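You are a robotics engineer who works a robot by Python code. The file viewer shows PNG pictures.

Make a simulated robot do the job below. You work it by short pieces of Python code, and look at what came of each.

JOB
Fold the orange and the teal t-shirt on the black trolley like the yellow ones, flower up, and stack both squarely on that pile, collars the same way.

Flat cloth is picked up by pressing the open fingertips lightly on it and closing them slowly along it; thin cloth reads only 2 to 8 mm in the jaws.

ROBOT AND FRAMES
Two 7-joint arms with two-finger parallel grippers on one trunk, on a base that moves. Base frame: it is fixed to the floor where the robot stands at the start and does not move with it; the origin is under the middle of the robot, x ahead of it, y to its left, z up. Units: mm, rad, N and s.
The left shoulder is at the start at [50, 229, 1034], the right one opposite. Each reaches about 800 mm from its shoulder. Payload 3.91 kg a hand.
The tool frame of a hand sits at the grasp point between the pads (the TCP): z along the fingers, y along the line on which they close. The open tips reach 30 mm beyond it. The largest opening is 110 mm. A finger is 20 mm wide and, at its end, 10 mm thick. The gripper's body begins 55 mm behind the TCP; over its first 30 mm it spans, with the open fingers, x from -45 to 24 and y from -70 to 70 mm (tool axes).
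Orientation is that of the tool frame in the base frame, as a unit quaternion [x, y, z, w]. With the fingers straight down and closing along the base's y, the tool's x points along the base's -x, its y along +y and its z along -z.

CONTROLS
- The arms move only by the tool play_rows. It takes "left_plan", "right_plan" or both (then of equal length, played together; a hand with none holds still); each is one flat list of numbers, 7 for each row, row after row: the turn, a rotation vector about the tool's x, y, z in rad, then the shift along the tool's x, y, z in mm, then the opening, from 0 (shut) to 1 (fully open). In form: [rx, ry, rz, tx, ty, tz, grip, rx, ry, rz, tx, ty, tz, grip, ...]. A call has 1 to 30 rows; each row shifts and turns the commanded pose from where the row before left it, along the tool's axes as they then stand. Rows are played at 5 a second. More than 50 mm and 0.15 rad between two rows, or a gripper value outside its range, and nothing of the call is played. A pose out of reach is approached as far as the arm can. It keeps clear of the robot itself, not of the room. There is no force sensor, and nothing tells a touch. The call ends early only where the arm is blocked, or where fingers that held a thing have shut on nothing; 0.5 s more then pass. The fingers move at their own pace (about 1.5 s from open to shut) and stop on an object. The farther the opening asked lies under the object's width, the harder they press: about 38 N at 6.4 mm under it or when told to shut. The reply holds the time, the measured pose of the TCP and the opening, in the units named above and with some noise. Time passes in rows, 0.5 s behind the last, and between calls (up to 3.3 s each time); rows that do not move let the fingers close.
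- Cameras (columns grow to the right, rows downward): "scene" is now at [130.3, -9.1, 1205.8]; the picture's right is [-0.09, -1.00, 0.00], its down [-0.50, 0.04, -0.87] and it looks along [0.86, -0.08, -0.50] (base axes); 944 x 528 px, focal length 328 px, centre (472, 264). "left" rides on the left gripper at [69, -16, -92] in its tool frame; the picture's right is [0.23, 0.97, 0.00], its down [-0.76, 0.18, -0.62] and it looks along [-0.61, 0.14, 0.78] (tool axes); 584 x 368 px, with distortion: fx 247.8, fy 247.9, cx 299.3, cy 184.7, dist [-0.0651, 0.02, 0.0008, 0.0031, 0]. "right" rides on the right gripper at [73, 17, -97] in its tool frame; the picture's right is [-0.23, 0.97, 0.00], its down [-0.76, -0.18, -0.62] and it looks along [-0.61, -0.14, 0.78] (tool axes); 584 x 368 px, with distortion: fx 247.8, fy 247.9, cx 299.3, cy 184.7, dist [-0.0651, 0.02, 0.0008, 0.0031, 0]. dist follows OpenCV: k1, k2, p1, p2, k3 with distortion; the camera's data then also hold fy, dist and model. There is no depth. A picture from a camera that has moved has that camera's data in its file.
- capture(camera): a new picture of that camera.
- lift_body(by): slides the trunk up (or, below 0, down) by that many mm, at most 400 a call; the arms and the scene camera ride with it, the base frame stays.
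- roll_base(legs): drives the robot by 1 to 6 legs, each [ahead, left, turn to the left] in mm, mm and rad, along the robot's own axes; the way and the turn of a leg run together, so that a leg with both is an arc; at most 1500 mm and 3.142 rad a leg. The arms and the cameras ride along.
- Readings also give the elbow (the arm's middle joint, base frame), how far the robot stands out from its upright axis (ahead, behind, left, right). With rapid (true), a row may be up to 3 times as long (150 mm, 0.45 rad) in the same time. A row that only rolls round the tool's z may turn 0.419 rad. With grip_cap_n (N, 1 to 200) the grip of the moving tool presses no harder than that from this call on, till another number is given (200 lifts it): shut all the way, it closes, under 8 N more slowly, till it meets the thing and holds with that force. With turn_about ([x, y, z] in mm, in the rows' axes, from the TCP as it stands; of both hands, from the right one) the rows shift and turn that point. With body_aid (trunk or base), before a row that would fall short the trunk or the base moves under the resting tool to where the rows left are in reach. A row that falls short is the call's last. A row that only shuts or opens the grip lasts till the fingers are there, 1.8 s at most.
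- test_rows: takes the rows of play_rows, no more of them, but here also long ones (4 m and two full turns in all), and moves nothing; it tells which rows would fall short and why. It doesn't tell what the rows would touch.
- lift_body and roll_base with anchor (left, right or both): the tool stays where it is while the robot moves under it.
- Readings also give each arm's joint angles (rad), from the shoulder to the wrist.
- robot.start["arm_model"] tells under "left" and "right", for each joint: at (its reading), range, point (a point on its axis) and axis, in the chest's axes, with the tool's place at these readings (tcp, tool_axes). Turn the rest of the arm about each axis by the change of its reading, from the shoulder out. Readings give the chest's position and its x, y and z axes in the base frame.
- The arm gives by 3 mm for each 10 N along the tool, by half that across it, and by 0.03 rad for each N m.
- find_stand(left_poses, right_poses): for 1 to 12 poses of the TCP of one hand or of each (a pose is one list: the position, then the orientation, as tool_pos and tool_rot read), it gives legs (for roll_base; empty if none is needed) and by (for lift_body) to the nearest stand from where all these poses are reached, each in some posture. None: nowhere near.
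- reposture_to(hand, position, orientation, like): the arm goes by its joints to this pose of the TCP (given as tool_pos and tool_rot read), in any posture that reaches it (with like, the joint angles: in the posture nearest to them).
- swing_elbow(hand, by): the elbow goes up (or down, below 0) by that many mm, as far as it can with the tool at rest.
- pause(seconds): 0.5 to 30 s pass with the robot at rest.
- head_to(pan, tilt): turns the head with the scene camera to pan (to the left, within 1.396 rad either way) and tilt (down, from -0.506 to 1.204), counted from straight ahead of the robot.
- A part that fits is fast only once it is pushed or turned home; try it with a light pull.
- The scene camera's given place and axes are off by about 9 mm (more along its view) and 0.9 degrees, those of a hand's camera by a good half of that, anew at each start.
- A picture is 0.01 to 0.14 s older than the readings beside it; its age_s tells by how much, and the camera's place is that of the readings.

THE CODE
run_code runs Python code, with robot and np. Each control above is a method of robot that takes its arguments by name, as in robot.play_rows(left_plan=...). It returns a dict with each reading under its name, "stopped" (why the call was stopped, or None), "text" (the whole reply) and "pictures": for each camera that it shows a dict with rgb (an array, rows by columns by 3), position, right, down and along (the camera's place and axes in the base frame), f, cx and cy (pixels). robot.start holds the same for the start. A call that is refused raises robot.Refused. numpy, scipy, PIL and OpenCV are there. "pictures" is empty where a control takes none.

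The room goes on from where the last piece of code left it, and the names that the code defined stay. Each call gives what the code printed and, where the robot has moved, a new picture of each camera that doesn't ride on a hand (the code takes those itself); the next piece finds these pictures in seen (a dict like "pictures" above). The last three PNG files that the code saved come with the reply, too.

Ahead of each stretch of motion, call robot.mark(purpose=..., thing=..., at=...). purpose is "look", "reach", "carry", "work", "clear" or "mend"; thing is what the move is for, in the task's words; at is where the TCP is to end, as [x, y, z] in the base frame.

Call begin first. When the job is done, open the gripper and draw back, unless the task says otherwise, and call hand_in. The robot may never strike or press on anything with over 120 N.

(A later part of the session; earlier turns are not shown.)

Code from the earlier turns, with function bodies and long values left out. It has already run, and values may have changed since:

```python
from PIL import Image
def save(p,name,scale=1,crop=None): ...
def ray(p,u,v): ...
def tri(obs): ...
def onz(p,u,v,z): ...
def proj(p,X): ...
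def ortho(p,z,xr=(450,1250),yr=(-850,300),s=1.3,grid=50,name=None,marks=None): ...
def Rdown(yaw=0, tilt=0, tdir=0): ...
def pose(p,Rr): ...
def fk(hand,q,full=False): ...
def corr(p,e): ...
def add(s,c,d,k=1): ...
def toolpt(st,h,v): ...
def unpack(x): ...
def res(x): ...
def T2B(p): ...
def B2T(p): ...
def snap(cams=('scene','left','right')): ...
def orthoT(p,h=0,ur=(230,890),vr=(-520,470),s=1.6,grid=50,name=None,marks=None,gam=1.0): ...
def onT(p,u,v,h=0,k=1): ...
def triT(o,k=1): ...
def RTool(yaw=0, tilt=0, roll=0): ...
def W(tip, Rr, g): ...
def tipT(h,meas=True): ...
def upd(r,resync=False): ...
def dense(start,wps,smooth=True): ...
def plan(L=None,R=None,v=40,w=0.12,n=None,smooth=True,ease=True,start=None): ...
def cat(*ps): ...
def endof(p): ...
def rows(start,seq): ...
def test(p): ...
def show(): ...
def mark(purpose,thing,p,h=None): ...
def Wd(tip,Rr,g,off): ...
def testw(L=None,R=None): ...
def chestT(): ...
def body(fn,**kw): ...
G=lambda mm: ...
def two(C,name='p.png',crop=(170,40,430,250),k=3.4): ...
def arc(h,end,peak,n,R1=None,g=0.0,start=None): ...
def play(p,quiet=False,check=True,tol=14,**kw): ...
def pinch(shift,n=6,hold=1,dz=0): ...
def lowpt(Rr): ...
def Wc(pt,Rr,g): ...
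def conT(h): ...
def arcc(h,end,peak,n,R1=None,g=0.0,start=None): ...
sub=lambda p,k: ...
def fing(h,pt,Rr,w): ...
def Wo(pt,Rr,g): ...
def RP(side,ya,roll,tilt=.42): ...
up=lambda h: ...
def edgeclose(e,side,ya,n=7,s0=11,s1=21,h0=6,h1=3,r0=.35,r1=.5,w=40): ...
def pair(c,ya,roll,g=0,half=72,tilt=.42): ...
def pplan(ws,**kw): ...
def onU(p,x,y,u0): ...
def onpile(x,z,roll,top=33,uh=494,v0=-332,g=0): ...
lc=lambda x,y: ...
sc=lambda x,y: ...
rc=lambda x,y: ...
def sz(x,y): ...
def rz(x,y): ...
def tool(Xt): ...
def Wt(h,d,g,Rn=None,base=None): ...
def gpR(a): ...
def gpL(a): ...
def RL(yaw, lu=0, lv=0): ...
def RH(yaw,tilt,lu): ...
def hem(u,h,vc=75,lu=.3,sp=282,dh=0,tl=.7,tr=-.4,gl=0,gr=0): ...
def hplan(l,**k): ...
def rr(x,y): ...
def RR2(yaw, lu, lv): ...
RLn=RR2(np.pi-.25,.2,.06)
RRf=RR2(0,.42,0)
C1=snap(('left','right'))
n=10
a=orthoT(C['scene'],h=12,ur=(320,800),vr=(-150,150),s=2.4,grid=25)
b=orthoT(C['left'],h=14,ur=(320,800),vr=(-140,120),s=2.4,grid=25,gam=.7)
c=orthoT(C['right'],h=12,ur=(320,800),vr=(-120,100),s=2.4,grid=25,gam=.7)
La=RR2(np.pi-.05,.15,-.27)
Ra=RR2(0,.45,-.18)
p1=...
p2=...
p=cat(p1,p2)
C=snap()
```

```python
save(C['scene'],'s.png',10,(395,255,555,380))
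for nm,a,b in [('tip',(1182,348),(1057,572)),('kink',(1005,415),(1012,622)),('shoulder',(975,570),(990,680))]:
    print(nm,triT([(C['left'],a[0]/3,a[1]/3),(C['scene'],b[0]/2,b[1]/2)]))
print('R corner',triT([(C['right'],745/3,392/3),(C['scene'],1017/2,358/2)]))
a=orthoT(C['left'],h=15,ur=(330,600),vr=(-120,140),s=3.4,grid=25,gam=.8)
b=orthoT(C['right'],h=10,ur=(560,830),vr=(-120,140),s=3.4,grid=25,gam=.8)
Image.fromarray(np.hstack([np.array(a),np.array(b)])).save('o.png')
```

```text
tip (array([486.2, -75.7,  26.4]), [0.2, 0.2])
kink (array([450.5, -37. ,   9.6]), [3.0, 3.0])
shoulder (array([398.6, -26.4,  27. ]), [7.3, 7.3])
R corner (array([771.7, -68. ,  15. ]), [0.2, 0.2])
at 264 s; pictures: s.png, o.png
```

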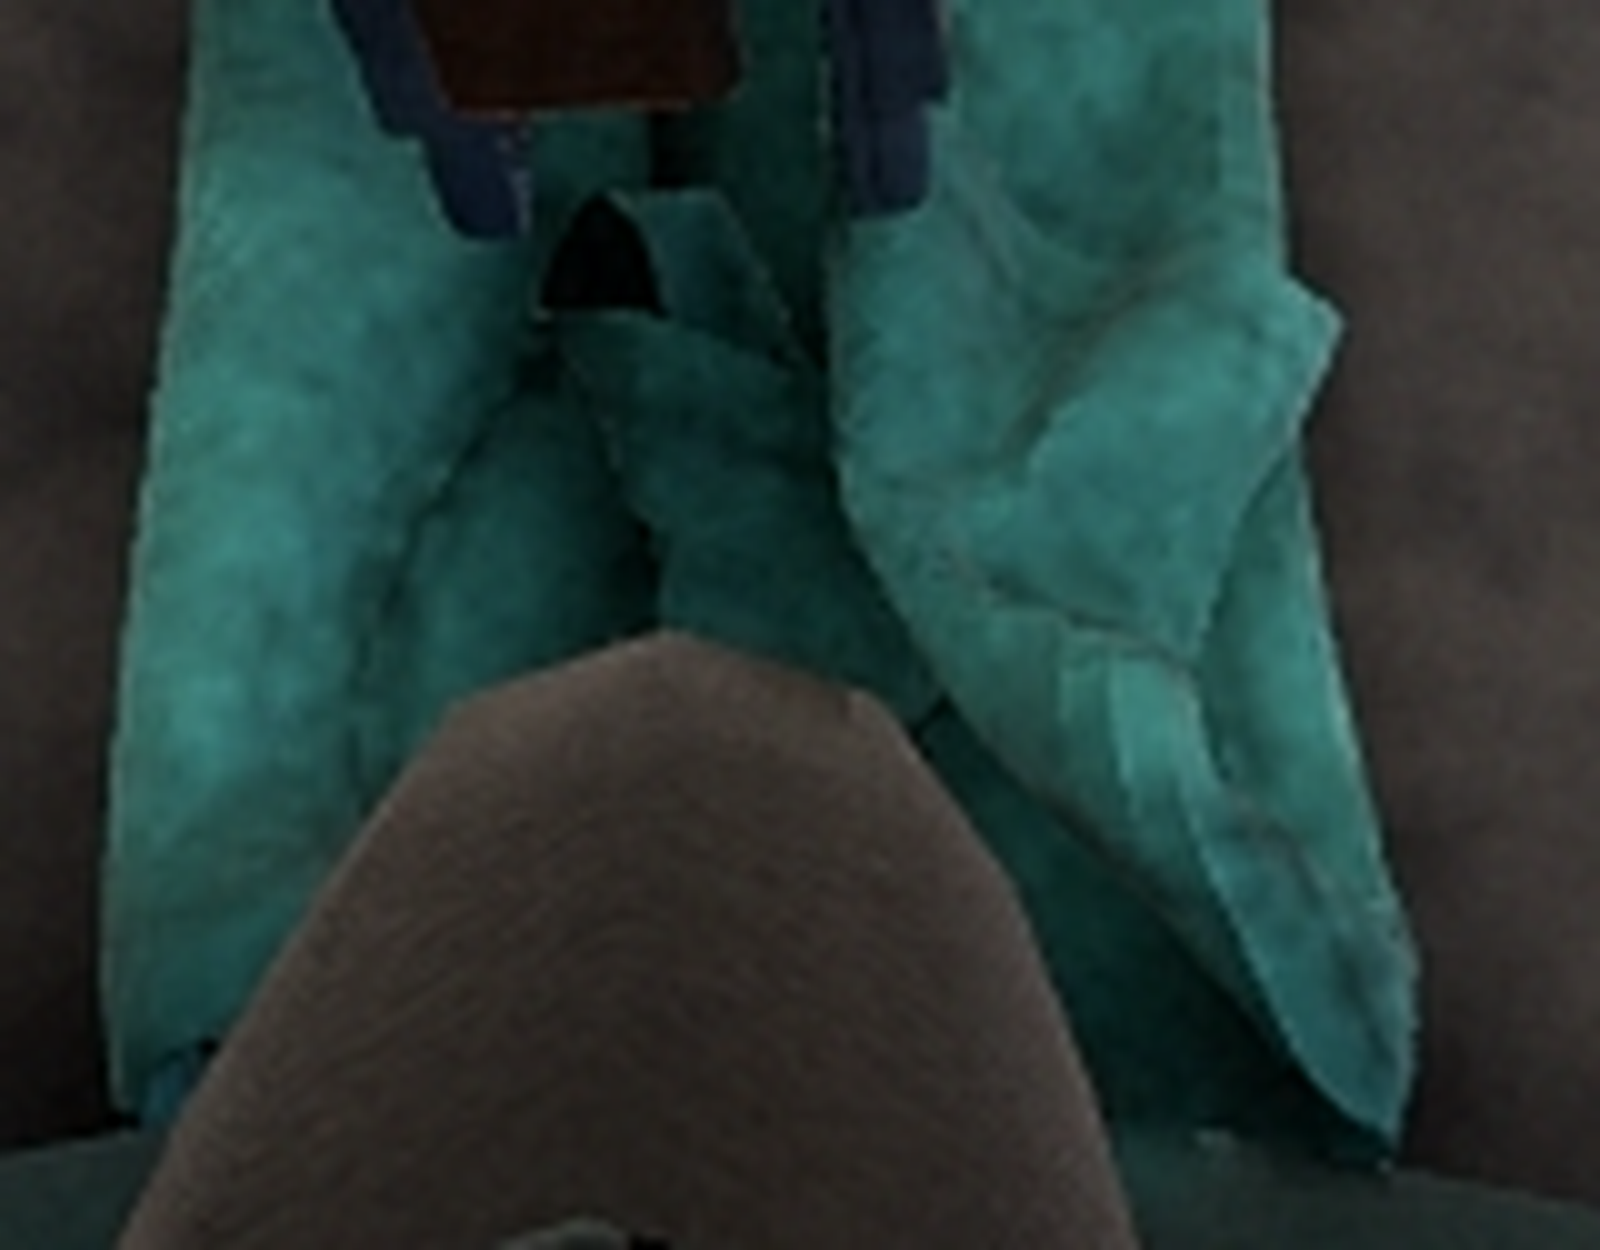

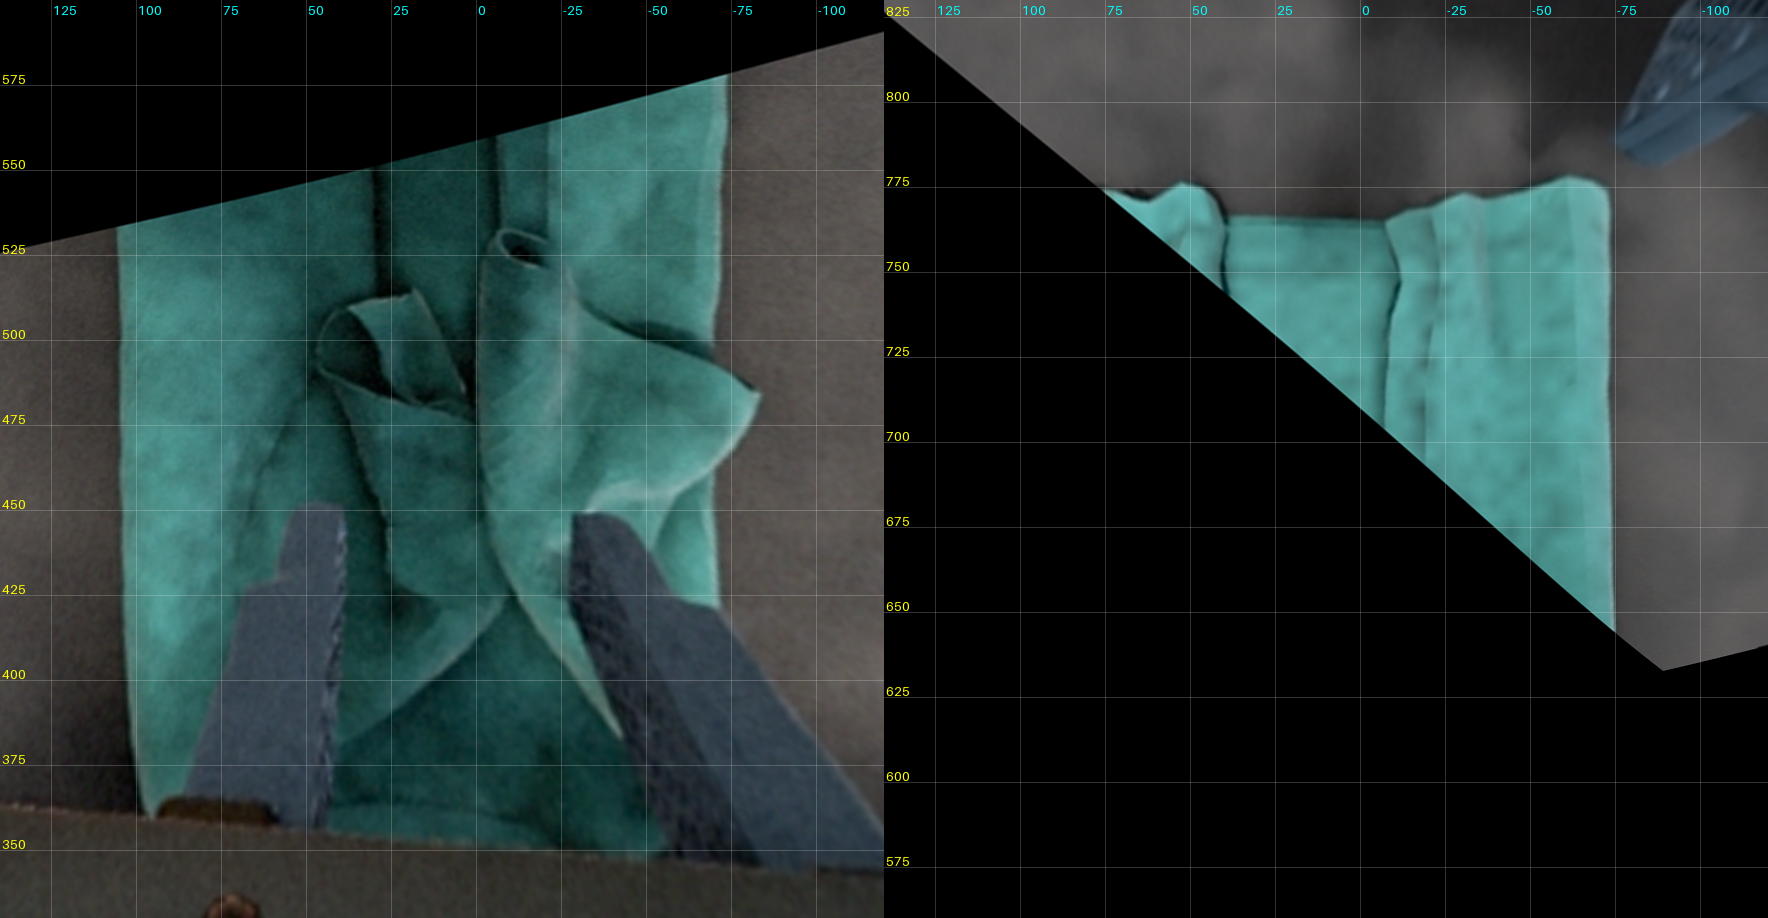

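```python
def cn(side,corner,s,h,g,ya=.70,roll=-.1,tilt=.55,t0=6):
    sg=1 if side=='L' else -1
    n=np.array([np.cos(ya),sg*np.sin(ya),0]);t=np.array([-np.sin(ya),sg*np.cos(ya),0])
    return Wc(np.array([corner[0],corner[1],h],float)-n*s+t*t0,RP(side,sg*ya,roll,tilt),g)
cL=(775,107);cR=(773,-73)
p=plan(L=[Wc((600,90,105),RP('L',1.2,.05,.35),G(46)),cn('L',(765,110),9,62,G(46),ya=.78),cn('L',cL,7,36,G(46))],
       R=[Wc((750,-55,85),RP('R',.45,.3,.3),G(46)),cn('R',(768,-74),7,62,G(46),ya=.45,roll=.05),cn('R',cR,7,36,G(46))],v=44,w=.145)
print(len(p['left']),test(p))
q=plan(L=[cn('L',cL,7,0,G(46))],R=[cn('R',cR,7,0,G(46))],start=endof(p),n=3)
print(test(cat(p,q)))
```

```text
16 every row is in reach
every row is in reach
at 264 s; pictures: scene
```

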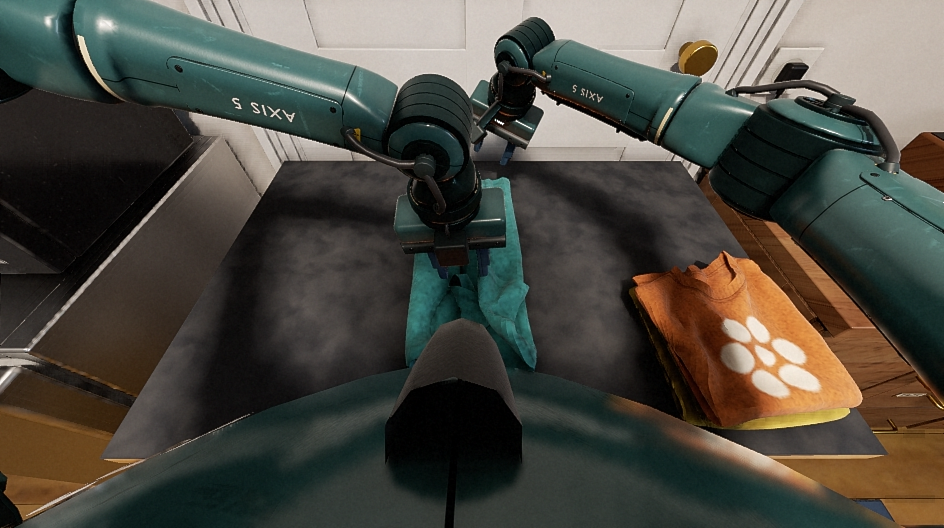

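```python
mark('reach','teal t-shirt (hem corners)',p,'left');play(p)
C=snap()
save(C['scene'],'s.png',2)
two(C,'p.png',crop=(130,0,450,220),k=3)
a=orthoT(C['left'],h=10,ur=(700,820),vr=(30,150),s=6,grid=10)
b=orthoT(C['right'],h=10,ur=(700,820),vr=(-120,0),s=6,grid=10)
Image.fromarray(np.hstack([np.array(a),np.array(b)])).save('o.png')
```

```text
left tip [771.  103.1  40.6] err [ 0.3  2.  -0.2] 0.008 w 45.2 q [1.415, 0.218, -1.574, 0.571, -1.206, 1.018, -0.681] elb [430. 292. 272.]
right tip [768.1 -65.7  38.7] err [-0.5  1.7 -2. ] 0.006 w 44.8 q [1.292, 0.178, -1.127, 0.581, -1.658, 1.141, -0.644] elb [ 424. -251.  242.]
t 267.8 chest [ 75.2  16.8 319. ] stopped None
at 268 s; pictures: scene, s.png, p.png, o.png
```

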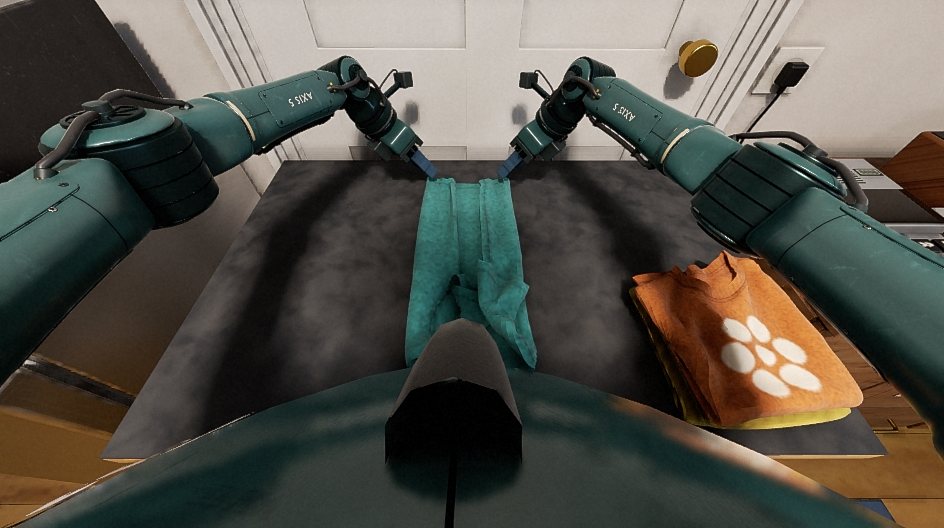

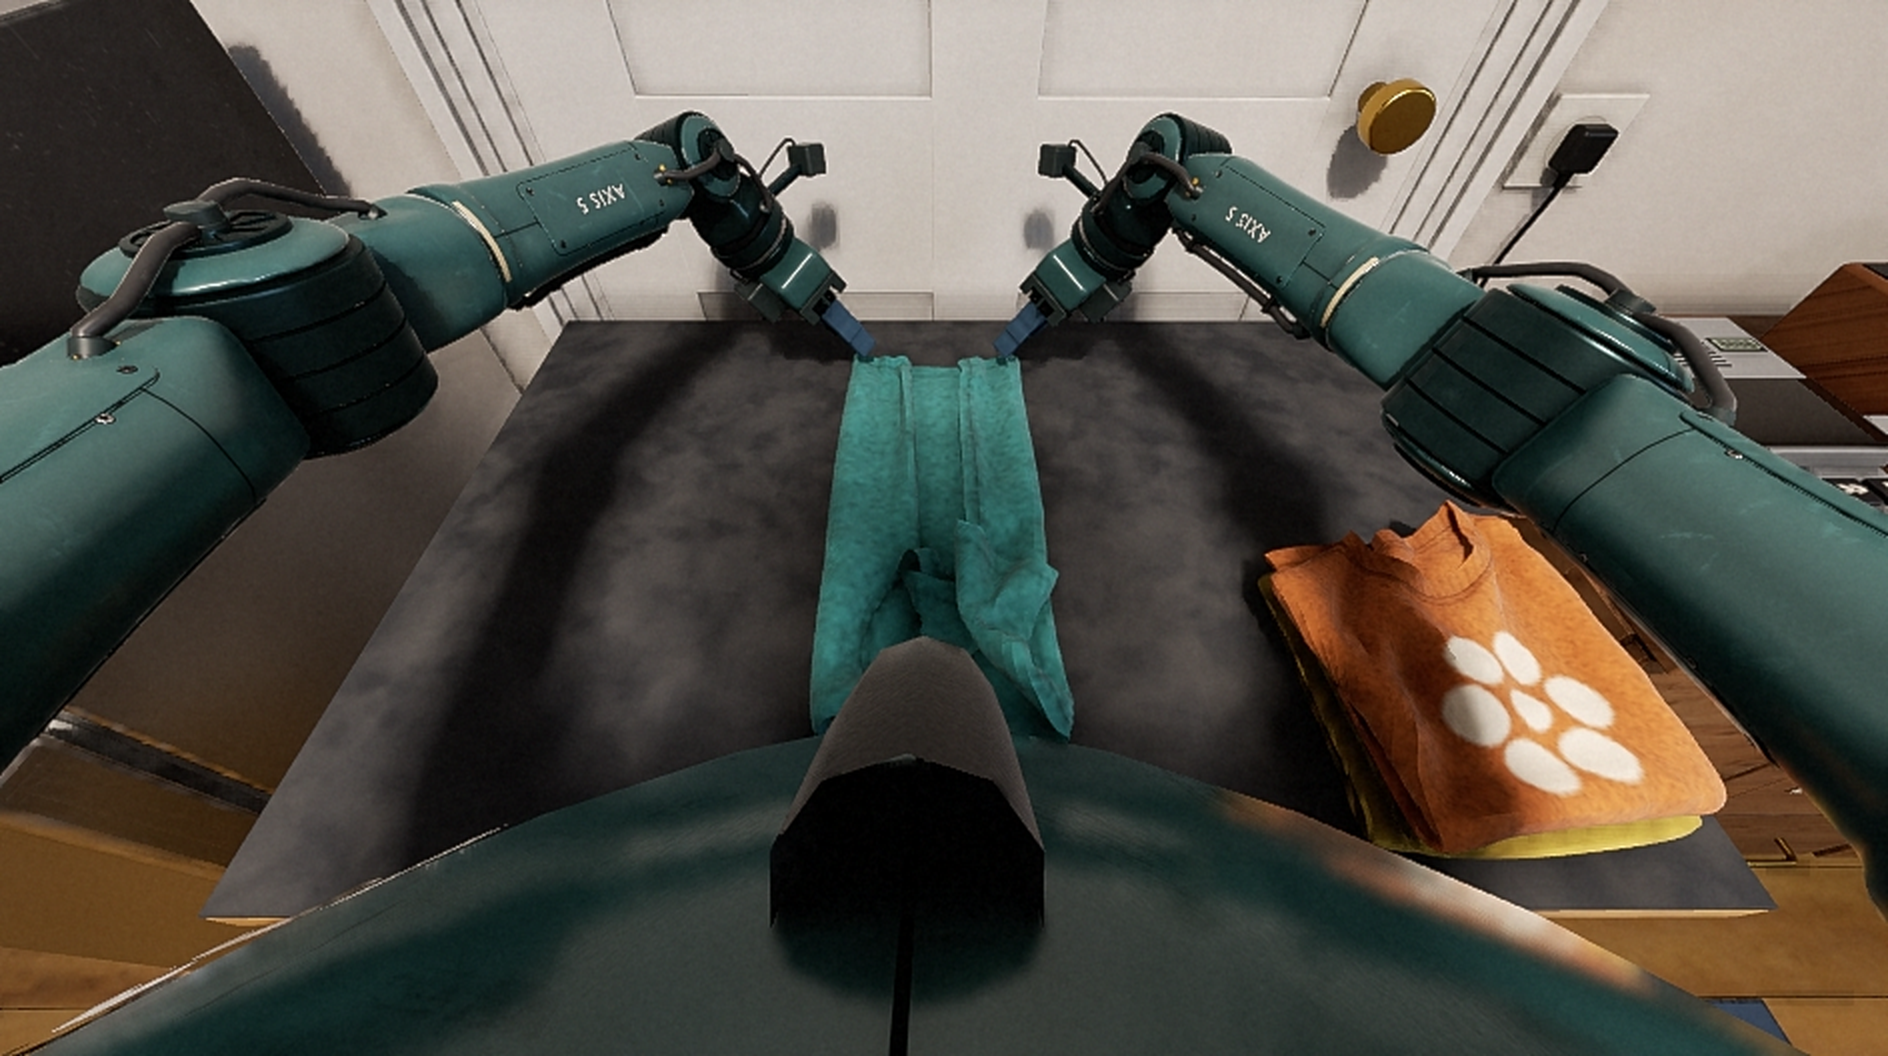

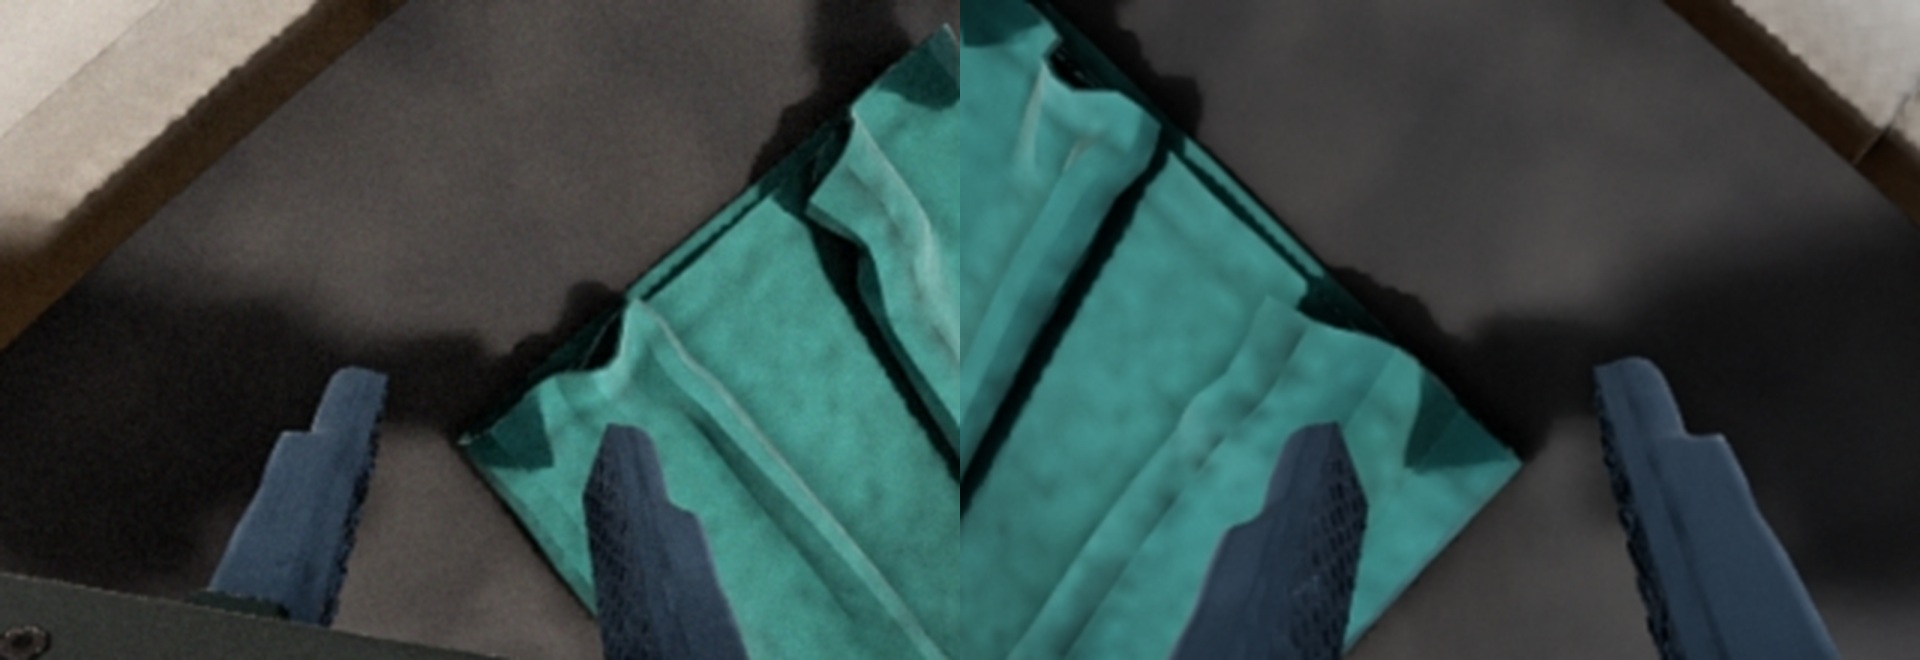

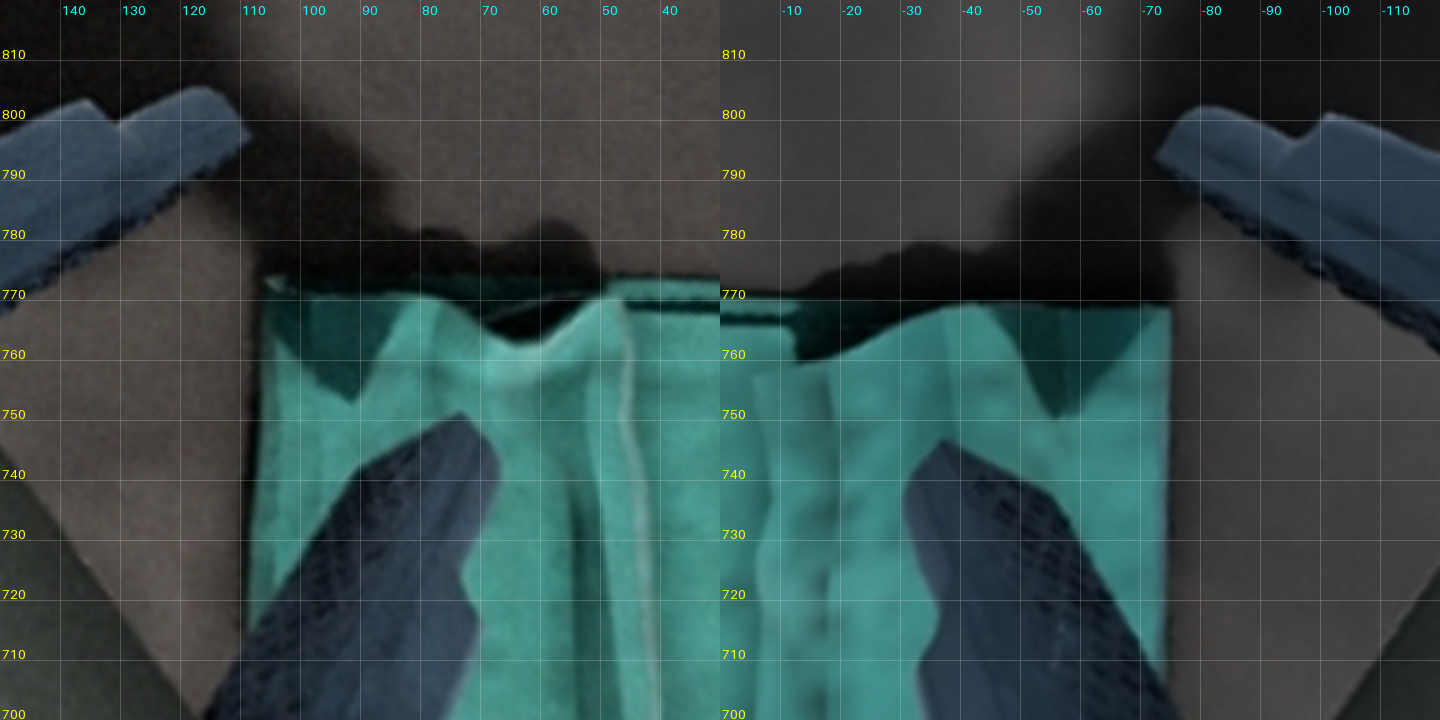

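```python
cL=(773,104.5);cR=(770,-76)
p1=plan(L=[cn('L',cL,9,14,G(46),t0=7),cn('L',cL,9,0,G(46),t0=7)],R=[cn('R',cR,9,15,G(46),t0=7),cn('R',cR,9,0,G(46),t0=7)],n=5)
mark('reach','teal t-shirt (hem corners)',p1,'left');play(p1)
print(conT('left'),conT('right'))
C1=snap(('left','right'))
p2=pinch({'left':(-18*.766,-18*.643),'right':(-18*.766,18*.643)},n=7,hold=2)
play(p2)
C=snap()
two(C1,'p1.png',crop=(130,0,450,220),k=3)
two(C,'p.png',crop=(130,0,450,220),k=3)
save(C['scene'],'s.png',9,(390,140,550,220))
```

```text
left tip [767.1 100.    9.9] err [0.3 1.9 5. ] 0.012 w 44.8 q [1.36, 0.195, -1.569, 0.538, -1.208, 0.969, -0.717] elb [428. 285. 255.]
right tip [762.6 -68.3   7.1] err [-1.   1.4  2.4] 0.004 w 44.8 q [1.239, 0.176, -1.129, 0.564, -1.655, 1.089, -0.684] elb [ 419. -250.  227.]
t 269.1 chest [ 74.   17.  319.2] stopped None
[762.1 105.8   5.1] [757.7 -74.2   2.4]
left tip [754.6  88.   10.8] err [1.6 1.6 4.9] 0.01 w 6.1 q [1.368, 0.253, -1.602, 0.7, -1.246, 0.923, -0.604] elb [426. 303. 257.]
right tip [749.8 -56.3   8.2] err [-0.1  1.7  2.4] 0.006 w 2.7 q [1.21, 0.232, -1.15, 0.728, -1.684, 1.077, -0.572] elb [ 413. -267.  219.]
t 271.2 chest [ 74.5  17.  318.9] stopped None
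at 271 s; pictures: scene, p1.png, p.png, s.png
```

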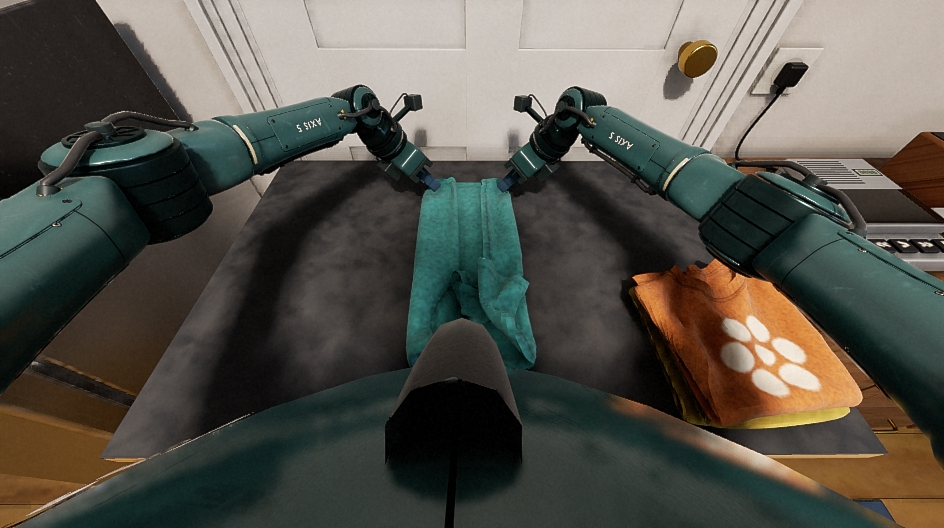

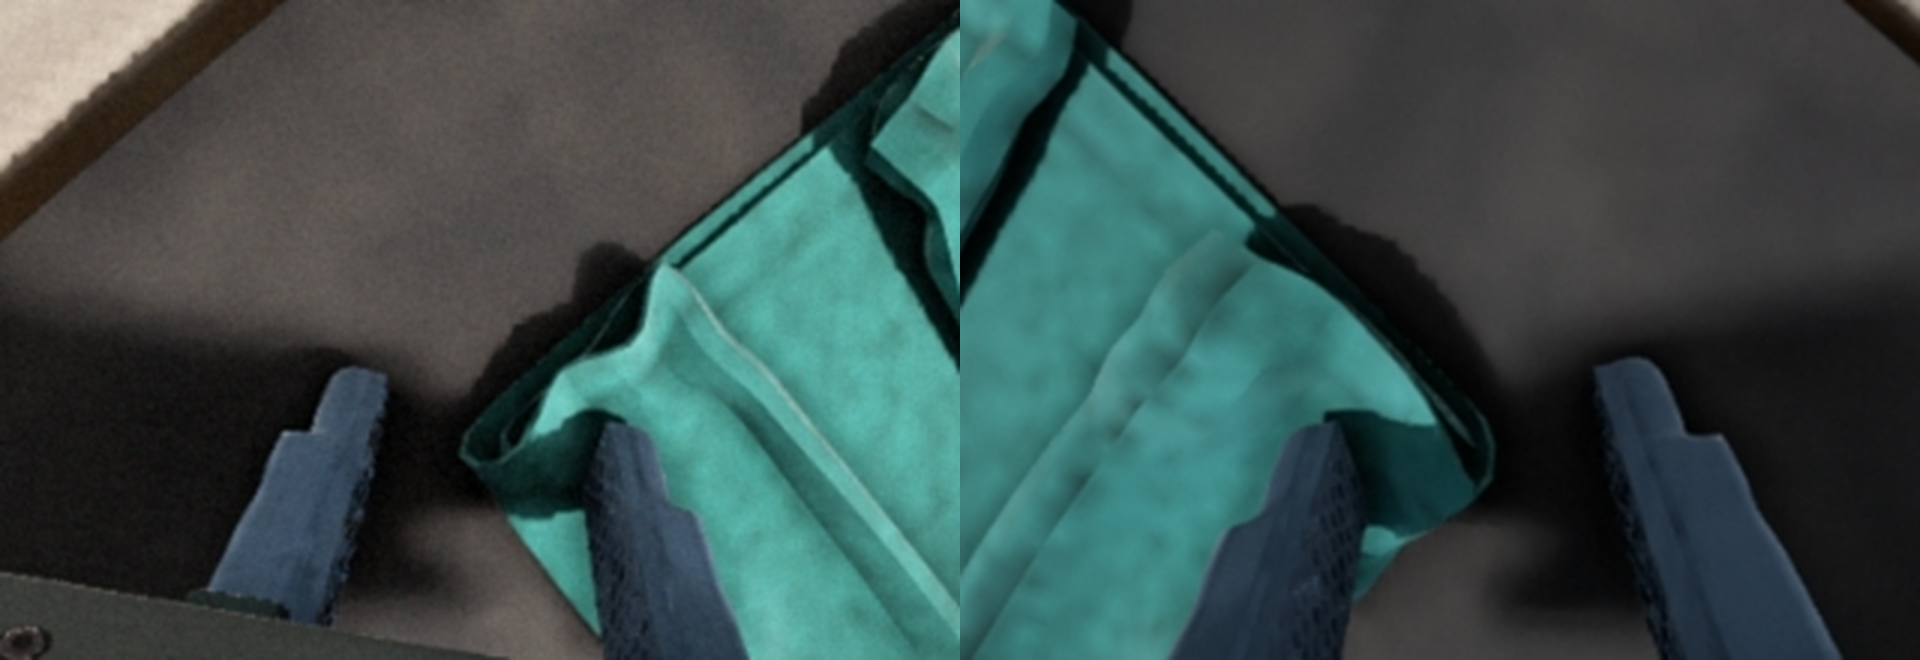

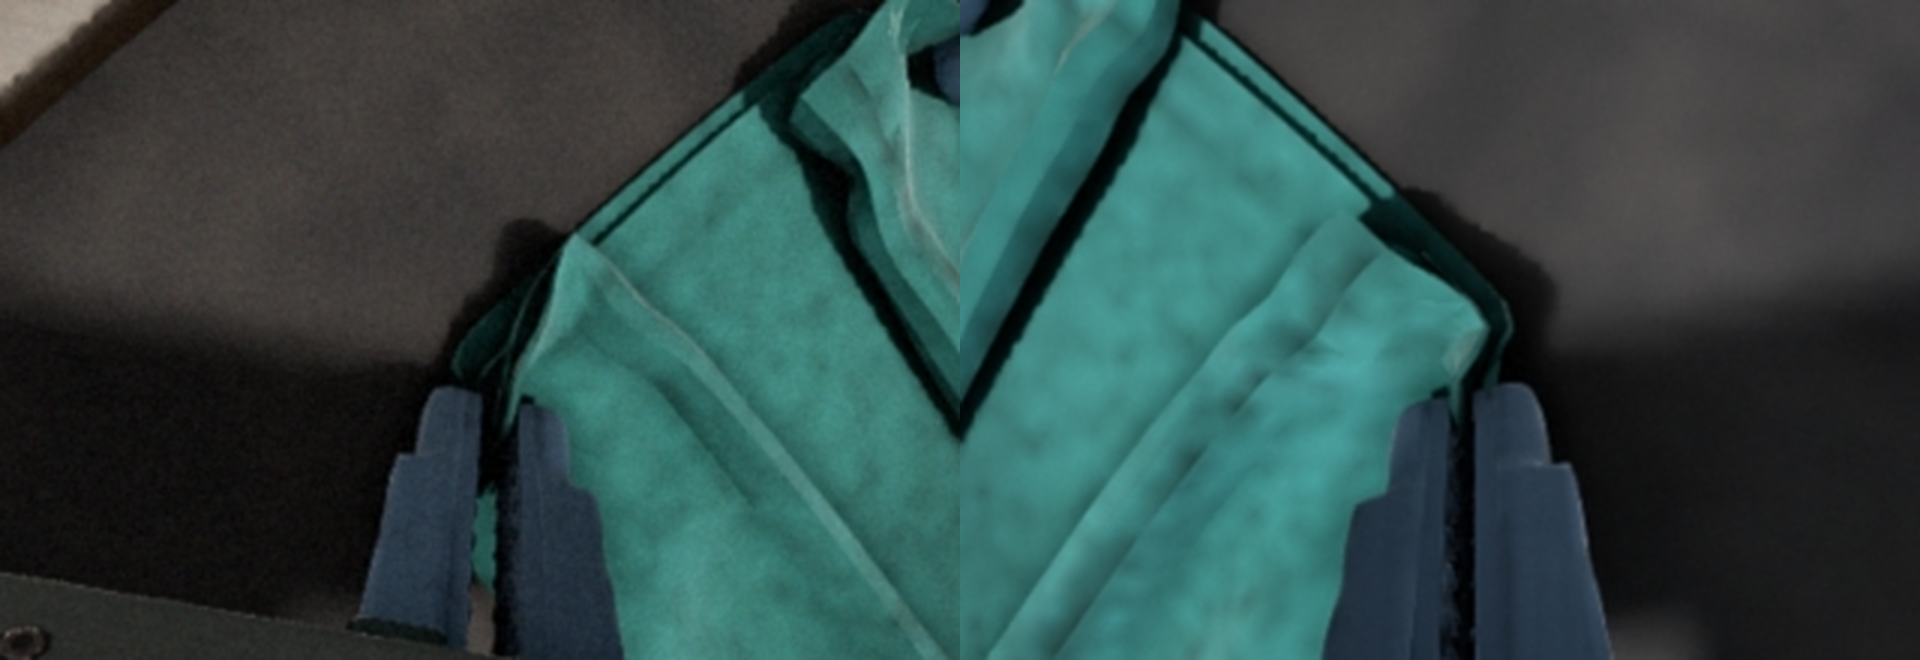

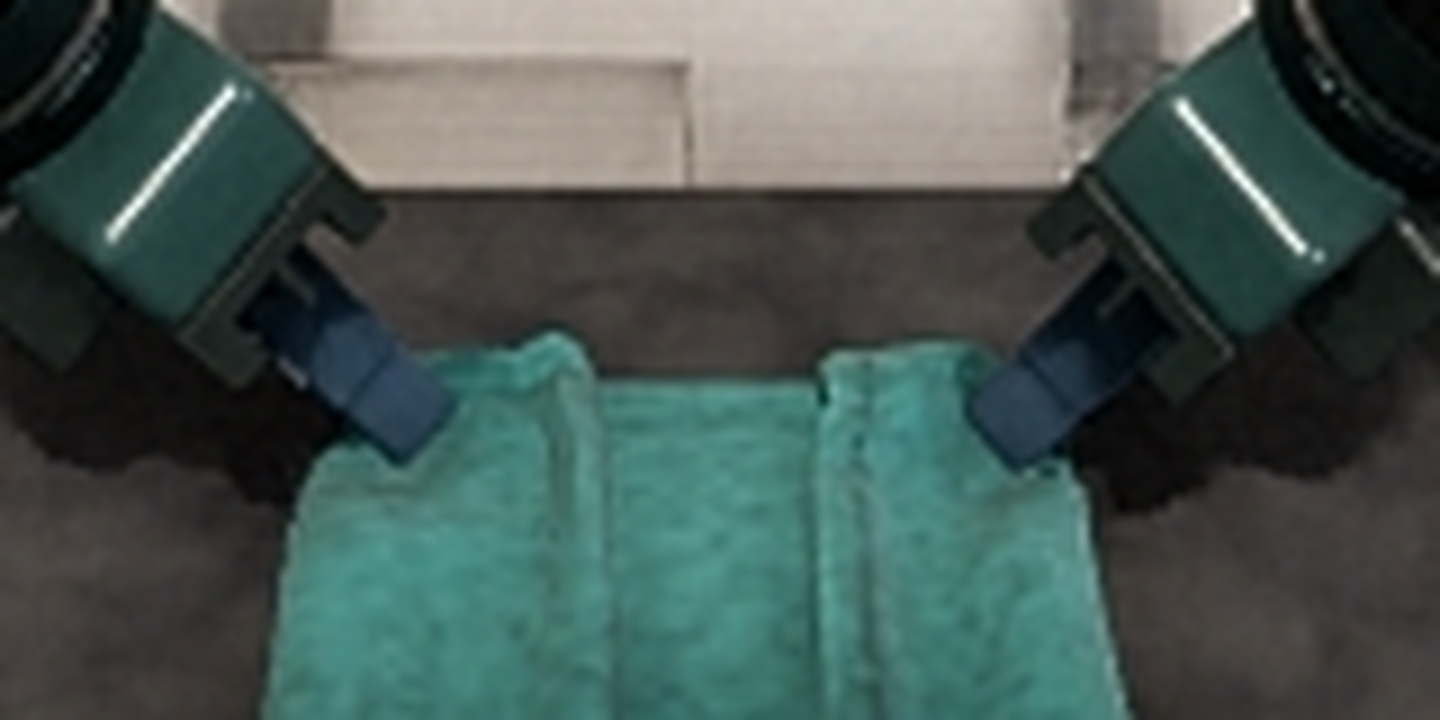

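```python
def hf(u,h,ya,roll,tilt,g=0,vl=92.5,vr=-64,du=4):
    return Wc((u+du/2,vl,h),RP('L',ya,roll,tilt),g),Wc((u-du/2,vr,h),RP('R',-ya,roll,tilt),g)
A=[hf(742,24,.62,-.08,.58),hf(712,66,.4,0,.7),hf(660,112,.2,.08,.8)]
B=[hf(565,148,0,.15,.85),hf(470,125,-.2,.26,.8),hf(412,80,-.34,.3,.75),hf(386,34,-.42,.3,.72)]
print(test(pplan(A+B,v=44,w=.145)))
p=pplan(A,v=28,w=.12)
robot.mark(purpose='work',thing='teal t-shirt (fold in half)',at=[float(x) for x in B[-1][0][0].round()]);play(p)
C=snap()
two(C,'p.png',crop=(100,0,480,220),k=2.5)
save(C['scene'],'s.png',5,(330,110,630,380))
```

```text
every row is in reach
left tip [663.9  87.5 118.4] err [ 0.7  1.2 -0.1] 0.01 w 3.4 q [1.426, 0.675, -1.499, 1.403, -1.178, 0.867, -0.796] elb [379. 423. 285.]
right tip [659.  -55.  115.9] err [-0.1  3.  -2.3] 0.011 w 2.7 q [1.105, 0.585, -0.979, 1.415, -1.552, 1.148, -0.726] elb [ 368. -370.  210.]
t 273.7 chest [ 75.6  17.1 319.9] stopped None
at 275 s; pictures: scene, p.png, s.png
```

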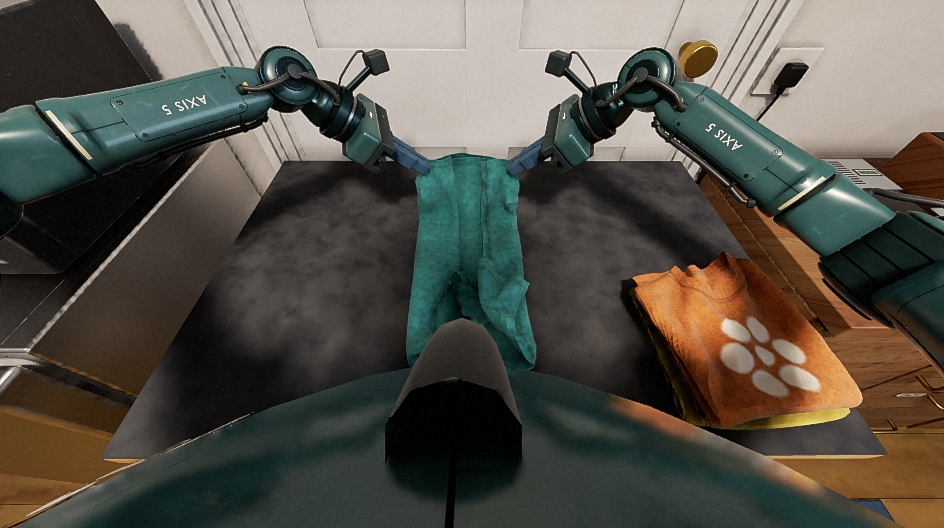

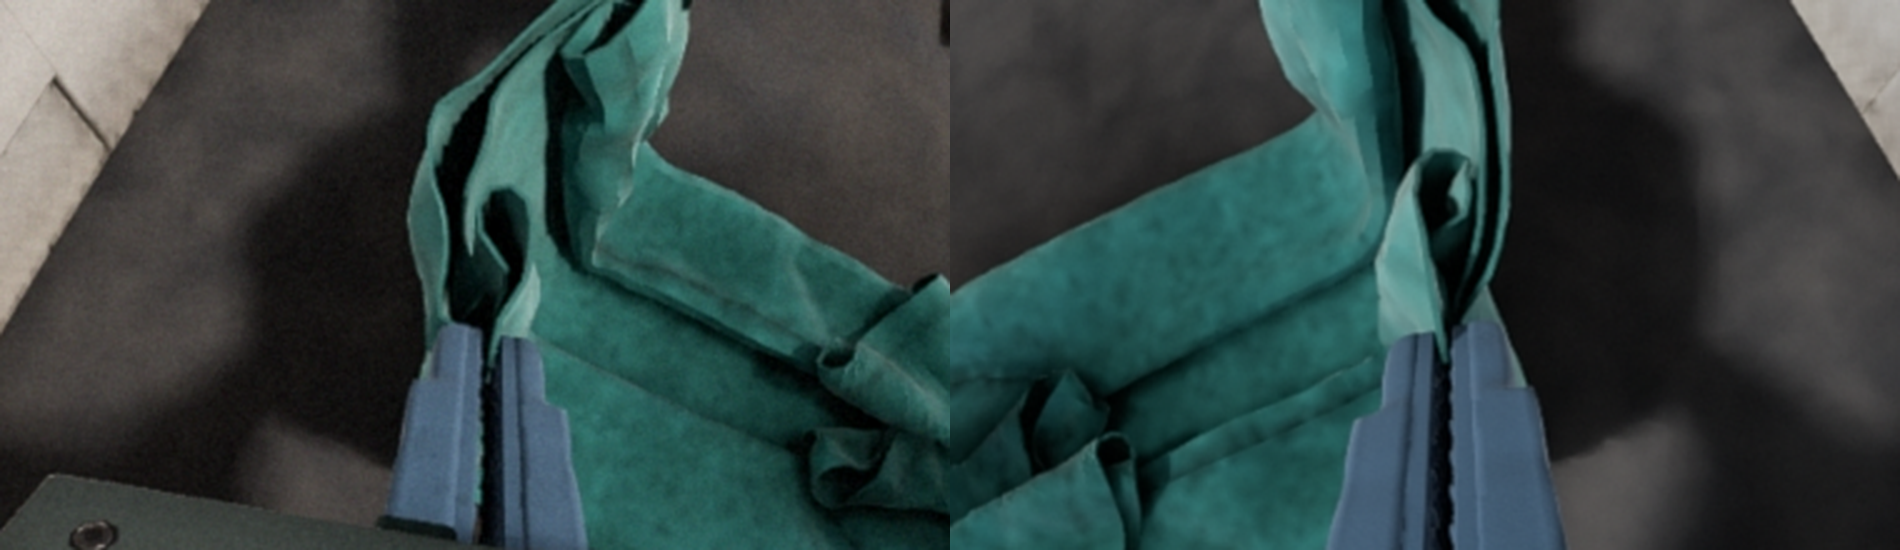

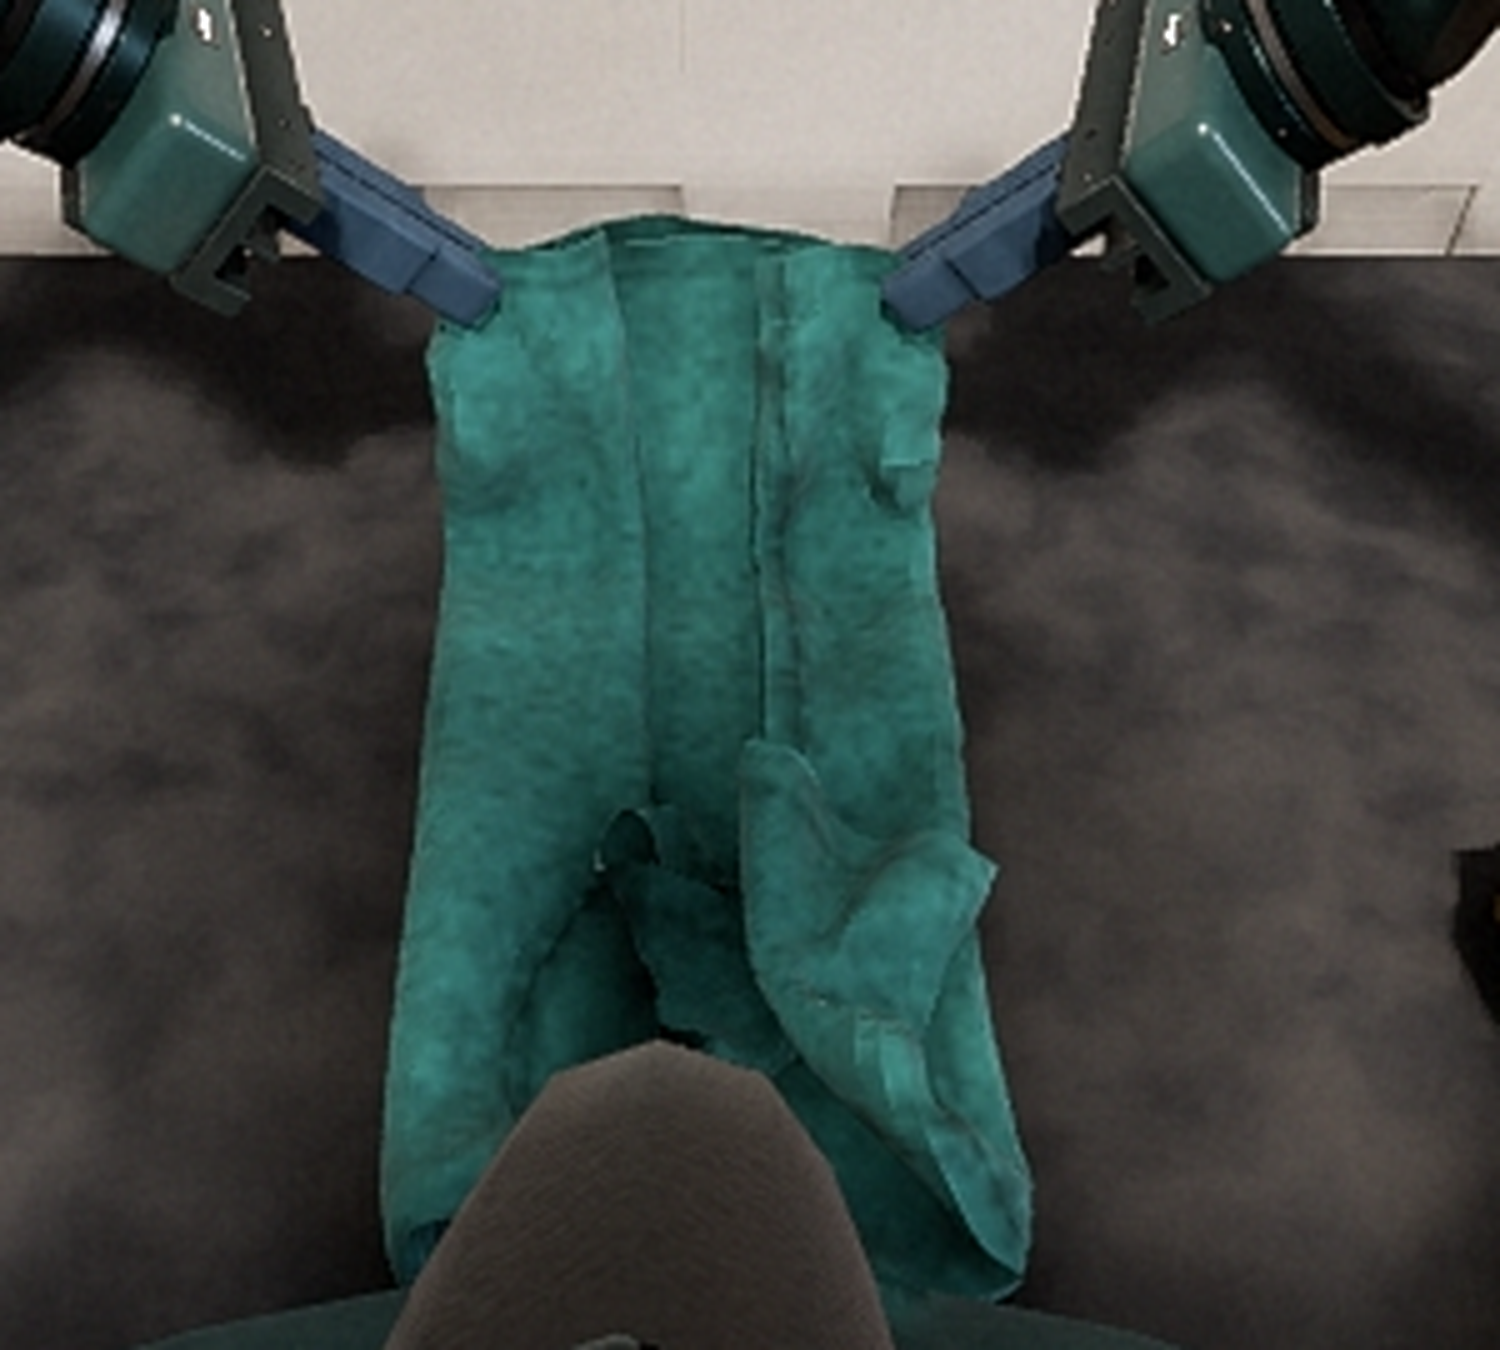

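```python
show()
B=[hf(565,148,0,.15,.85,vl=96,vr=-68),hf(470,125,-.2,.26,.8,vl=96,vr=-68),hf(412,82,-.34,.3,.75,vl=95,vr=-67),hf(388,38,-.42,.3,.72,vl=94,vr=-66)]
robot.mark(purpose='work',thing='teal t-shirt (fold in half)',at=[float(x) for x in B[-1][0][0].round()])
upd(robot.swing_elbow(hand='right',by=80));show()
p=pplan(B,v=32,w=.12)
play(p)
C=snap()
two(C,'p.png',crop=(0,0,584,240),k=1.7)
save(C['scene'],'s.png',2)
```

```text
left tip [663.9  87.5 118.4] err [ 0.7  1.2 -0.1] 0.01 w 3.4 q [1.426, 0.675, -1.499, 1.403, -1.178, 0.867, -0.796] elb [379. 423. 285.]
right tip [659.  -55.  115.9] err [-0.1  3.  -2.3] 0.011 w 2.7 q [1.105, 0.585, -0.979, 1.415, -1.552, 1.148, -0.726] elb [ 368. -370.  210.]
t 273.7 chest [ 75.6  17.1 319.9] stopped None
left tip [663.9  87.5 118.4] err [ 0.7  1.2 -0.1] 0.01 w 3.4 q [1.422, 0.675, -1.499, 1.401, -1.18, 0.866, -0.798] elb [379. 423. 285.]
right tip [659.4 -56.6 116.3] err [ 0.1  1.5 -2. ] 0.009 w 2.7 q [1.428, 0.679, -1.511, 1.419, -1.189, 0.864, -0.794] elb [ 376. -392.  286.]
t 277.3 chest [ 75.6  17.  321.1] stopped None
left tip [386.9  87.5  44.1] err [-0.3 -0.2  0. ] 0.006 w 3.4 q [1.234, 1.107, -1.676, 2.306, -1.609, 0.656, -0.826] elb [274. 514. 266.]
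right tip [382.4 -58.6  42.2] err [-0.8  1.3 -1.6] 0.007 w 2.3 q [1.255, 1.112, -1.703, 2.316, -1.614, 0.658, -0.824] elb [ 270. -482.  269.]
t 280.9 chest [ 75.6  17.1 320.1] stopped None
at 282 s; pictures: scene, p.png, s.png
```

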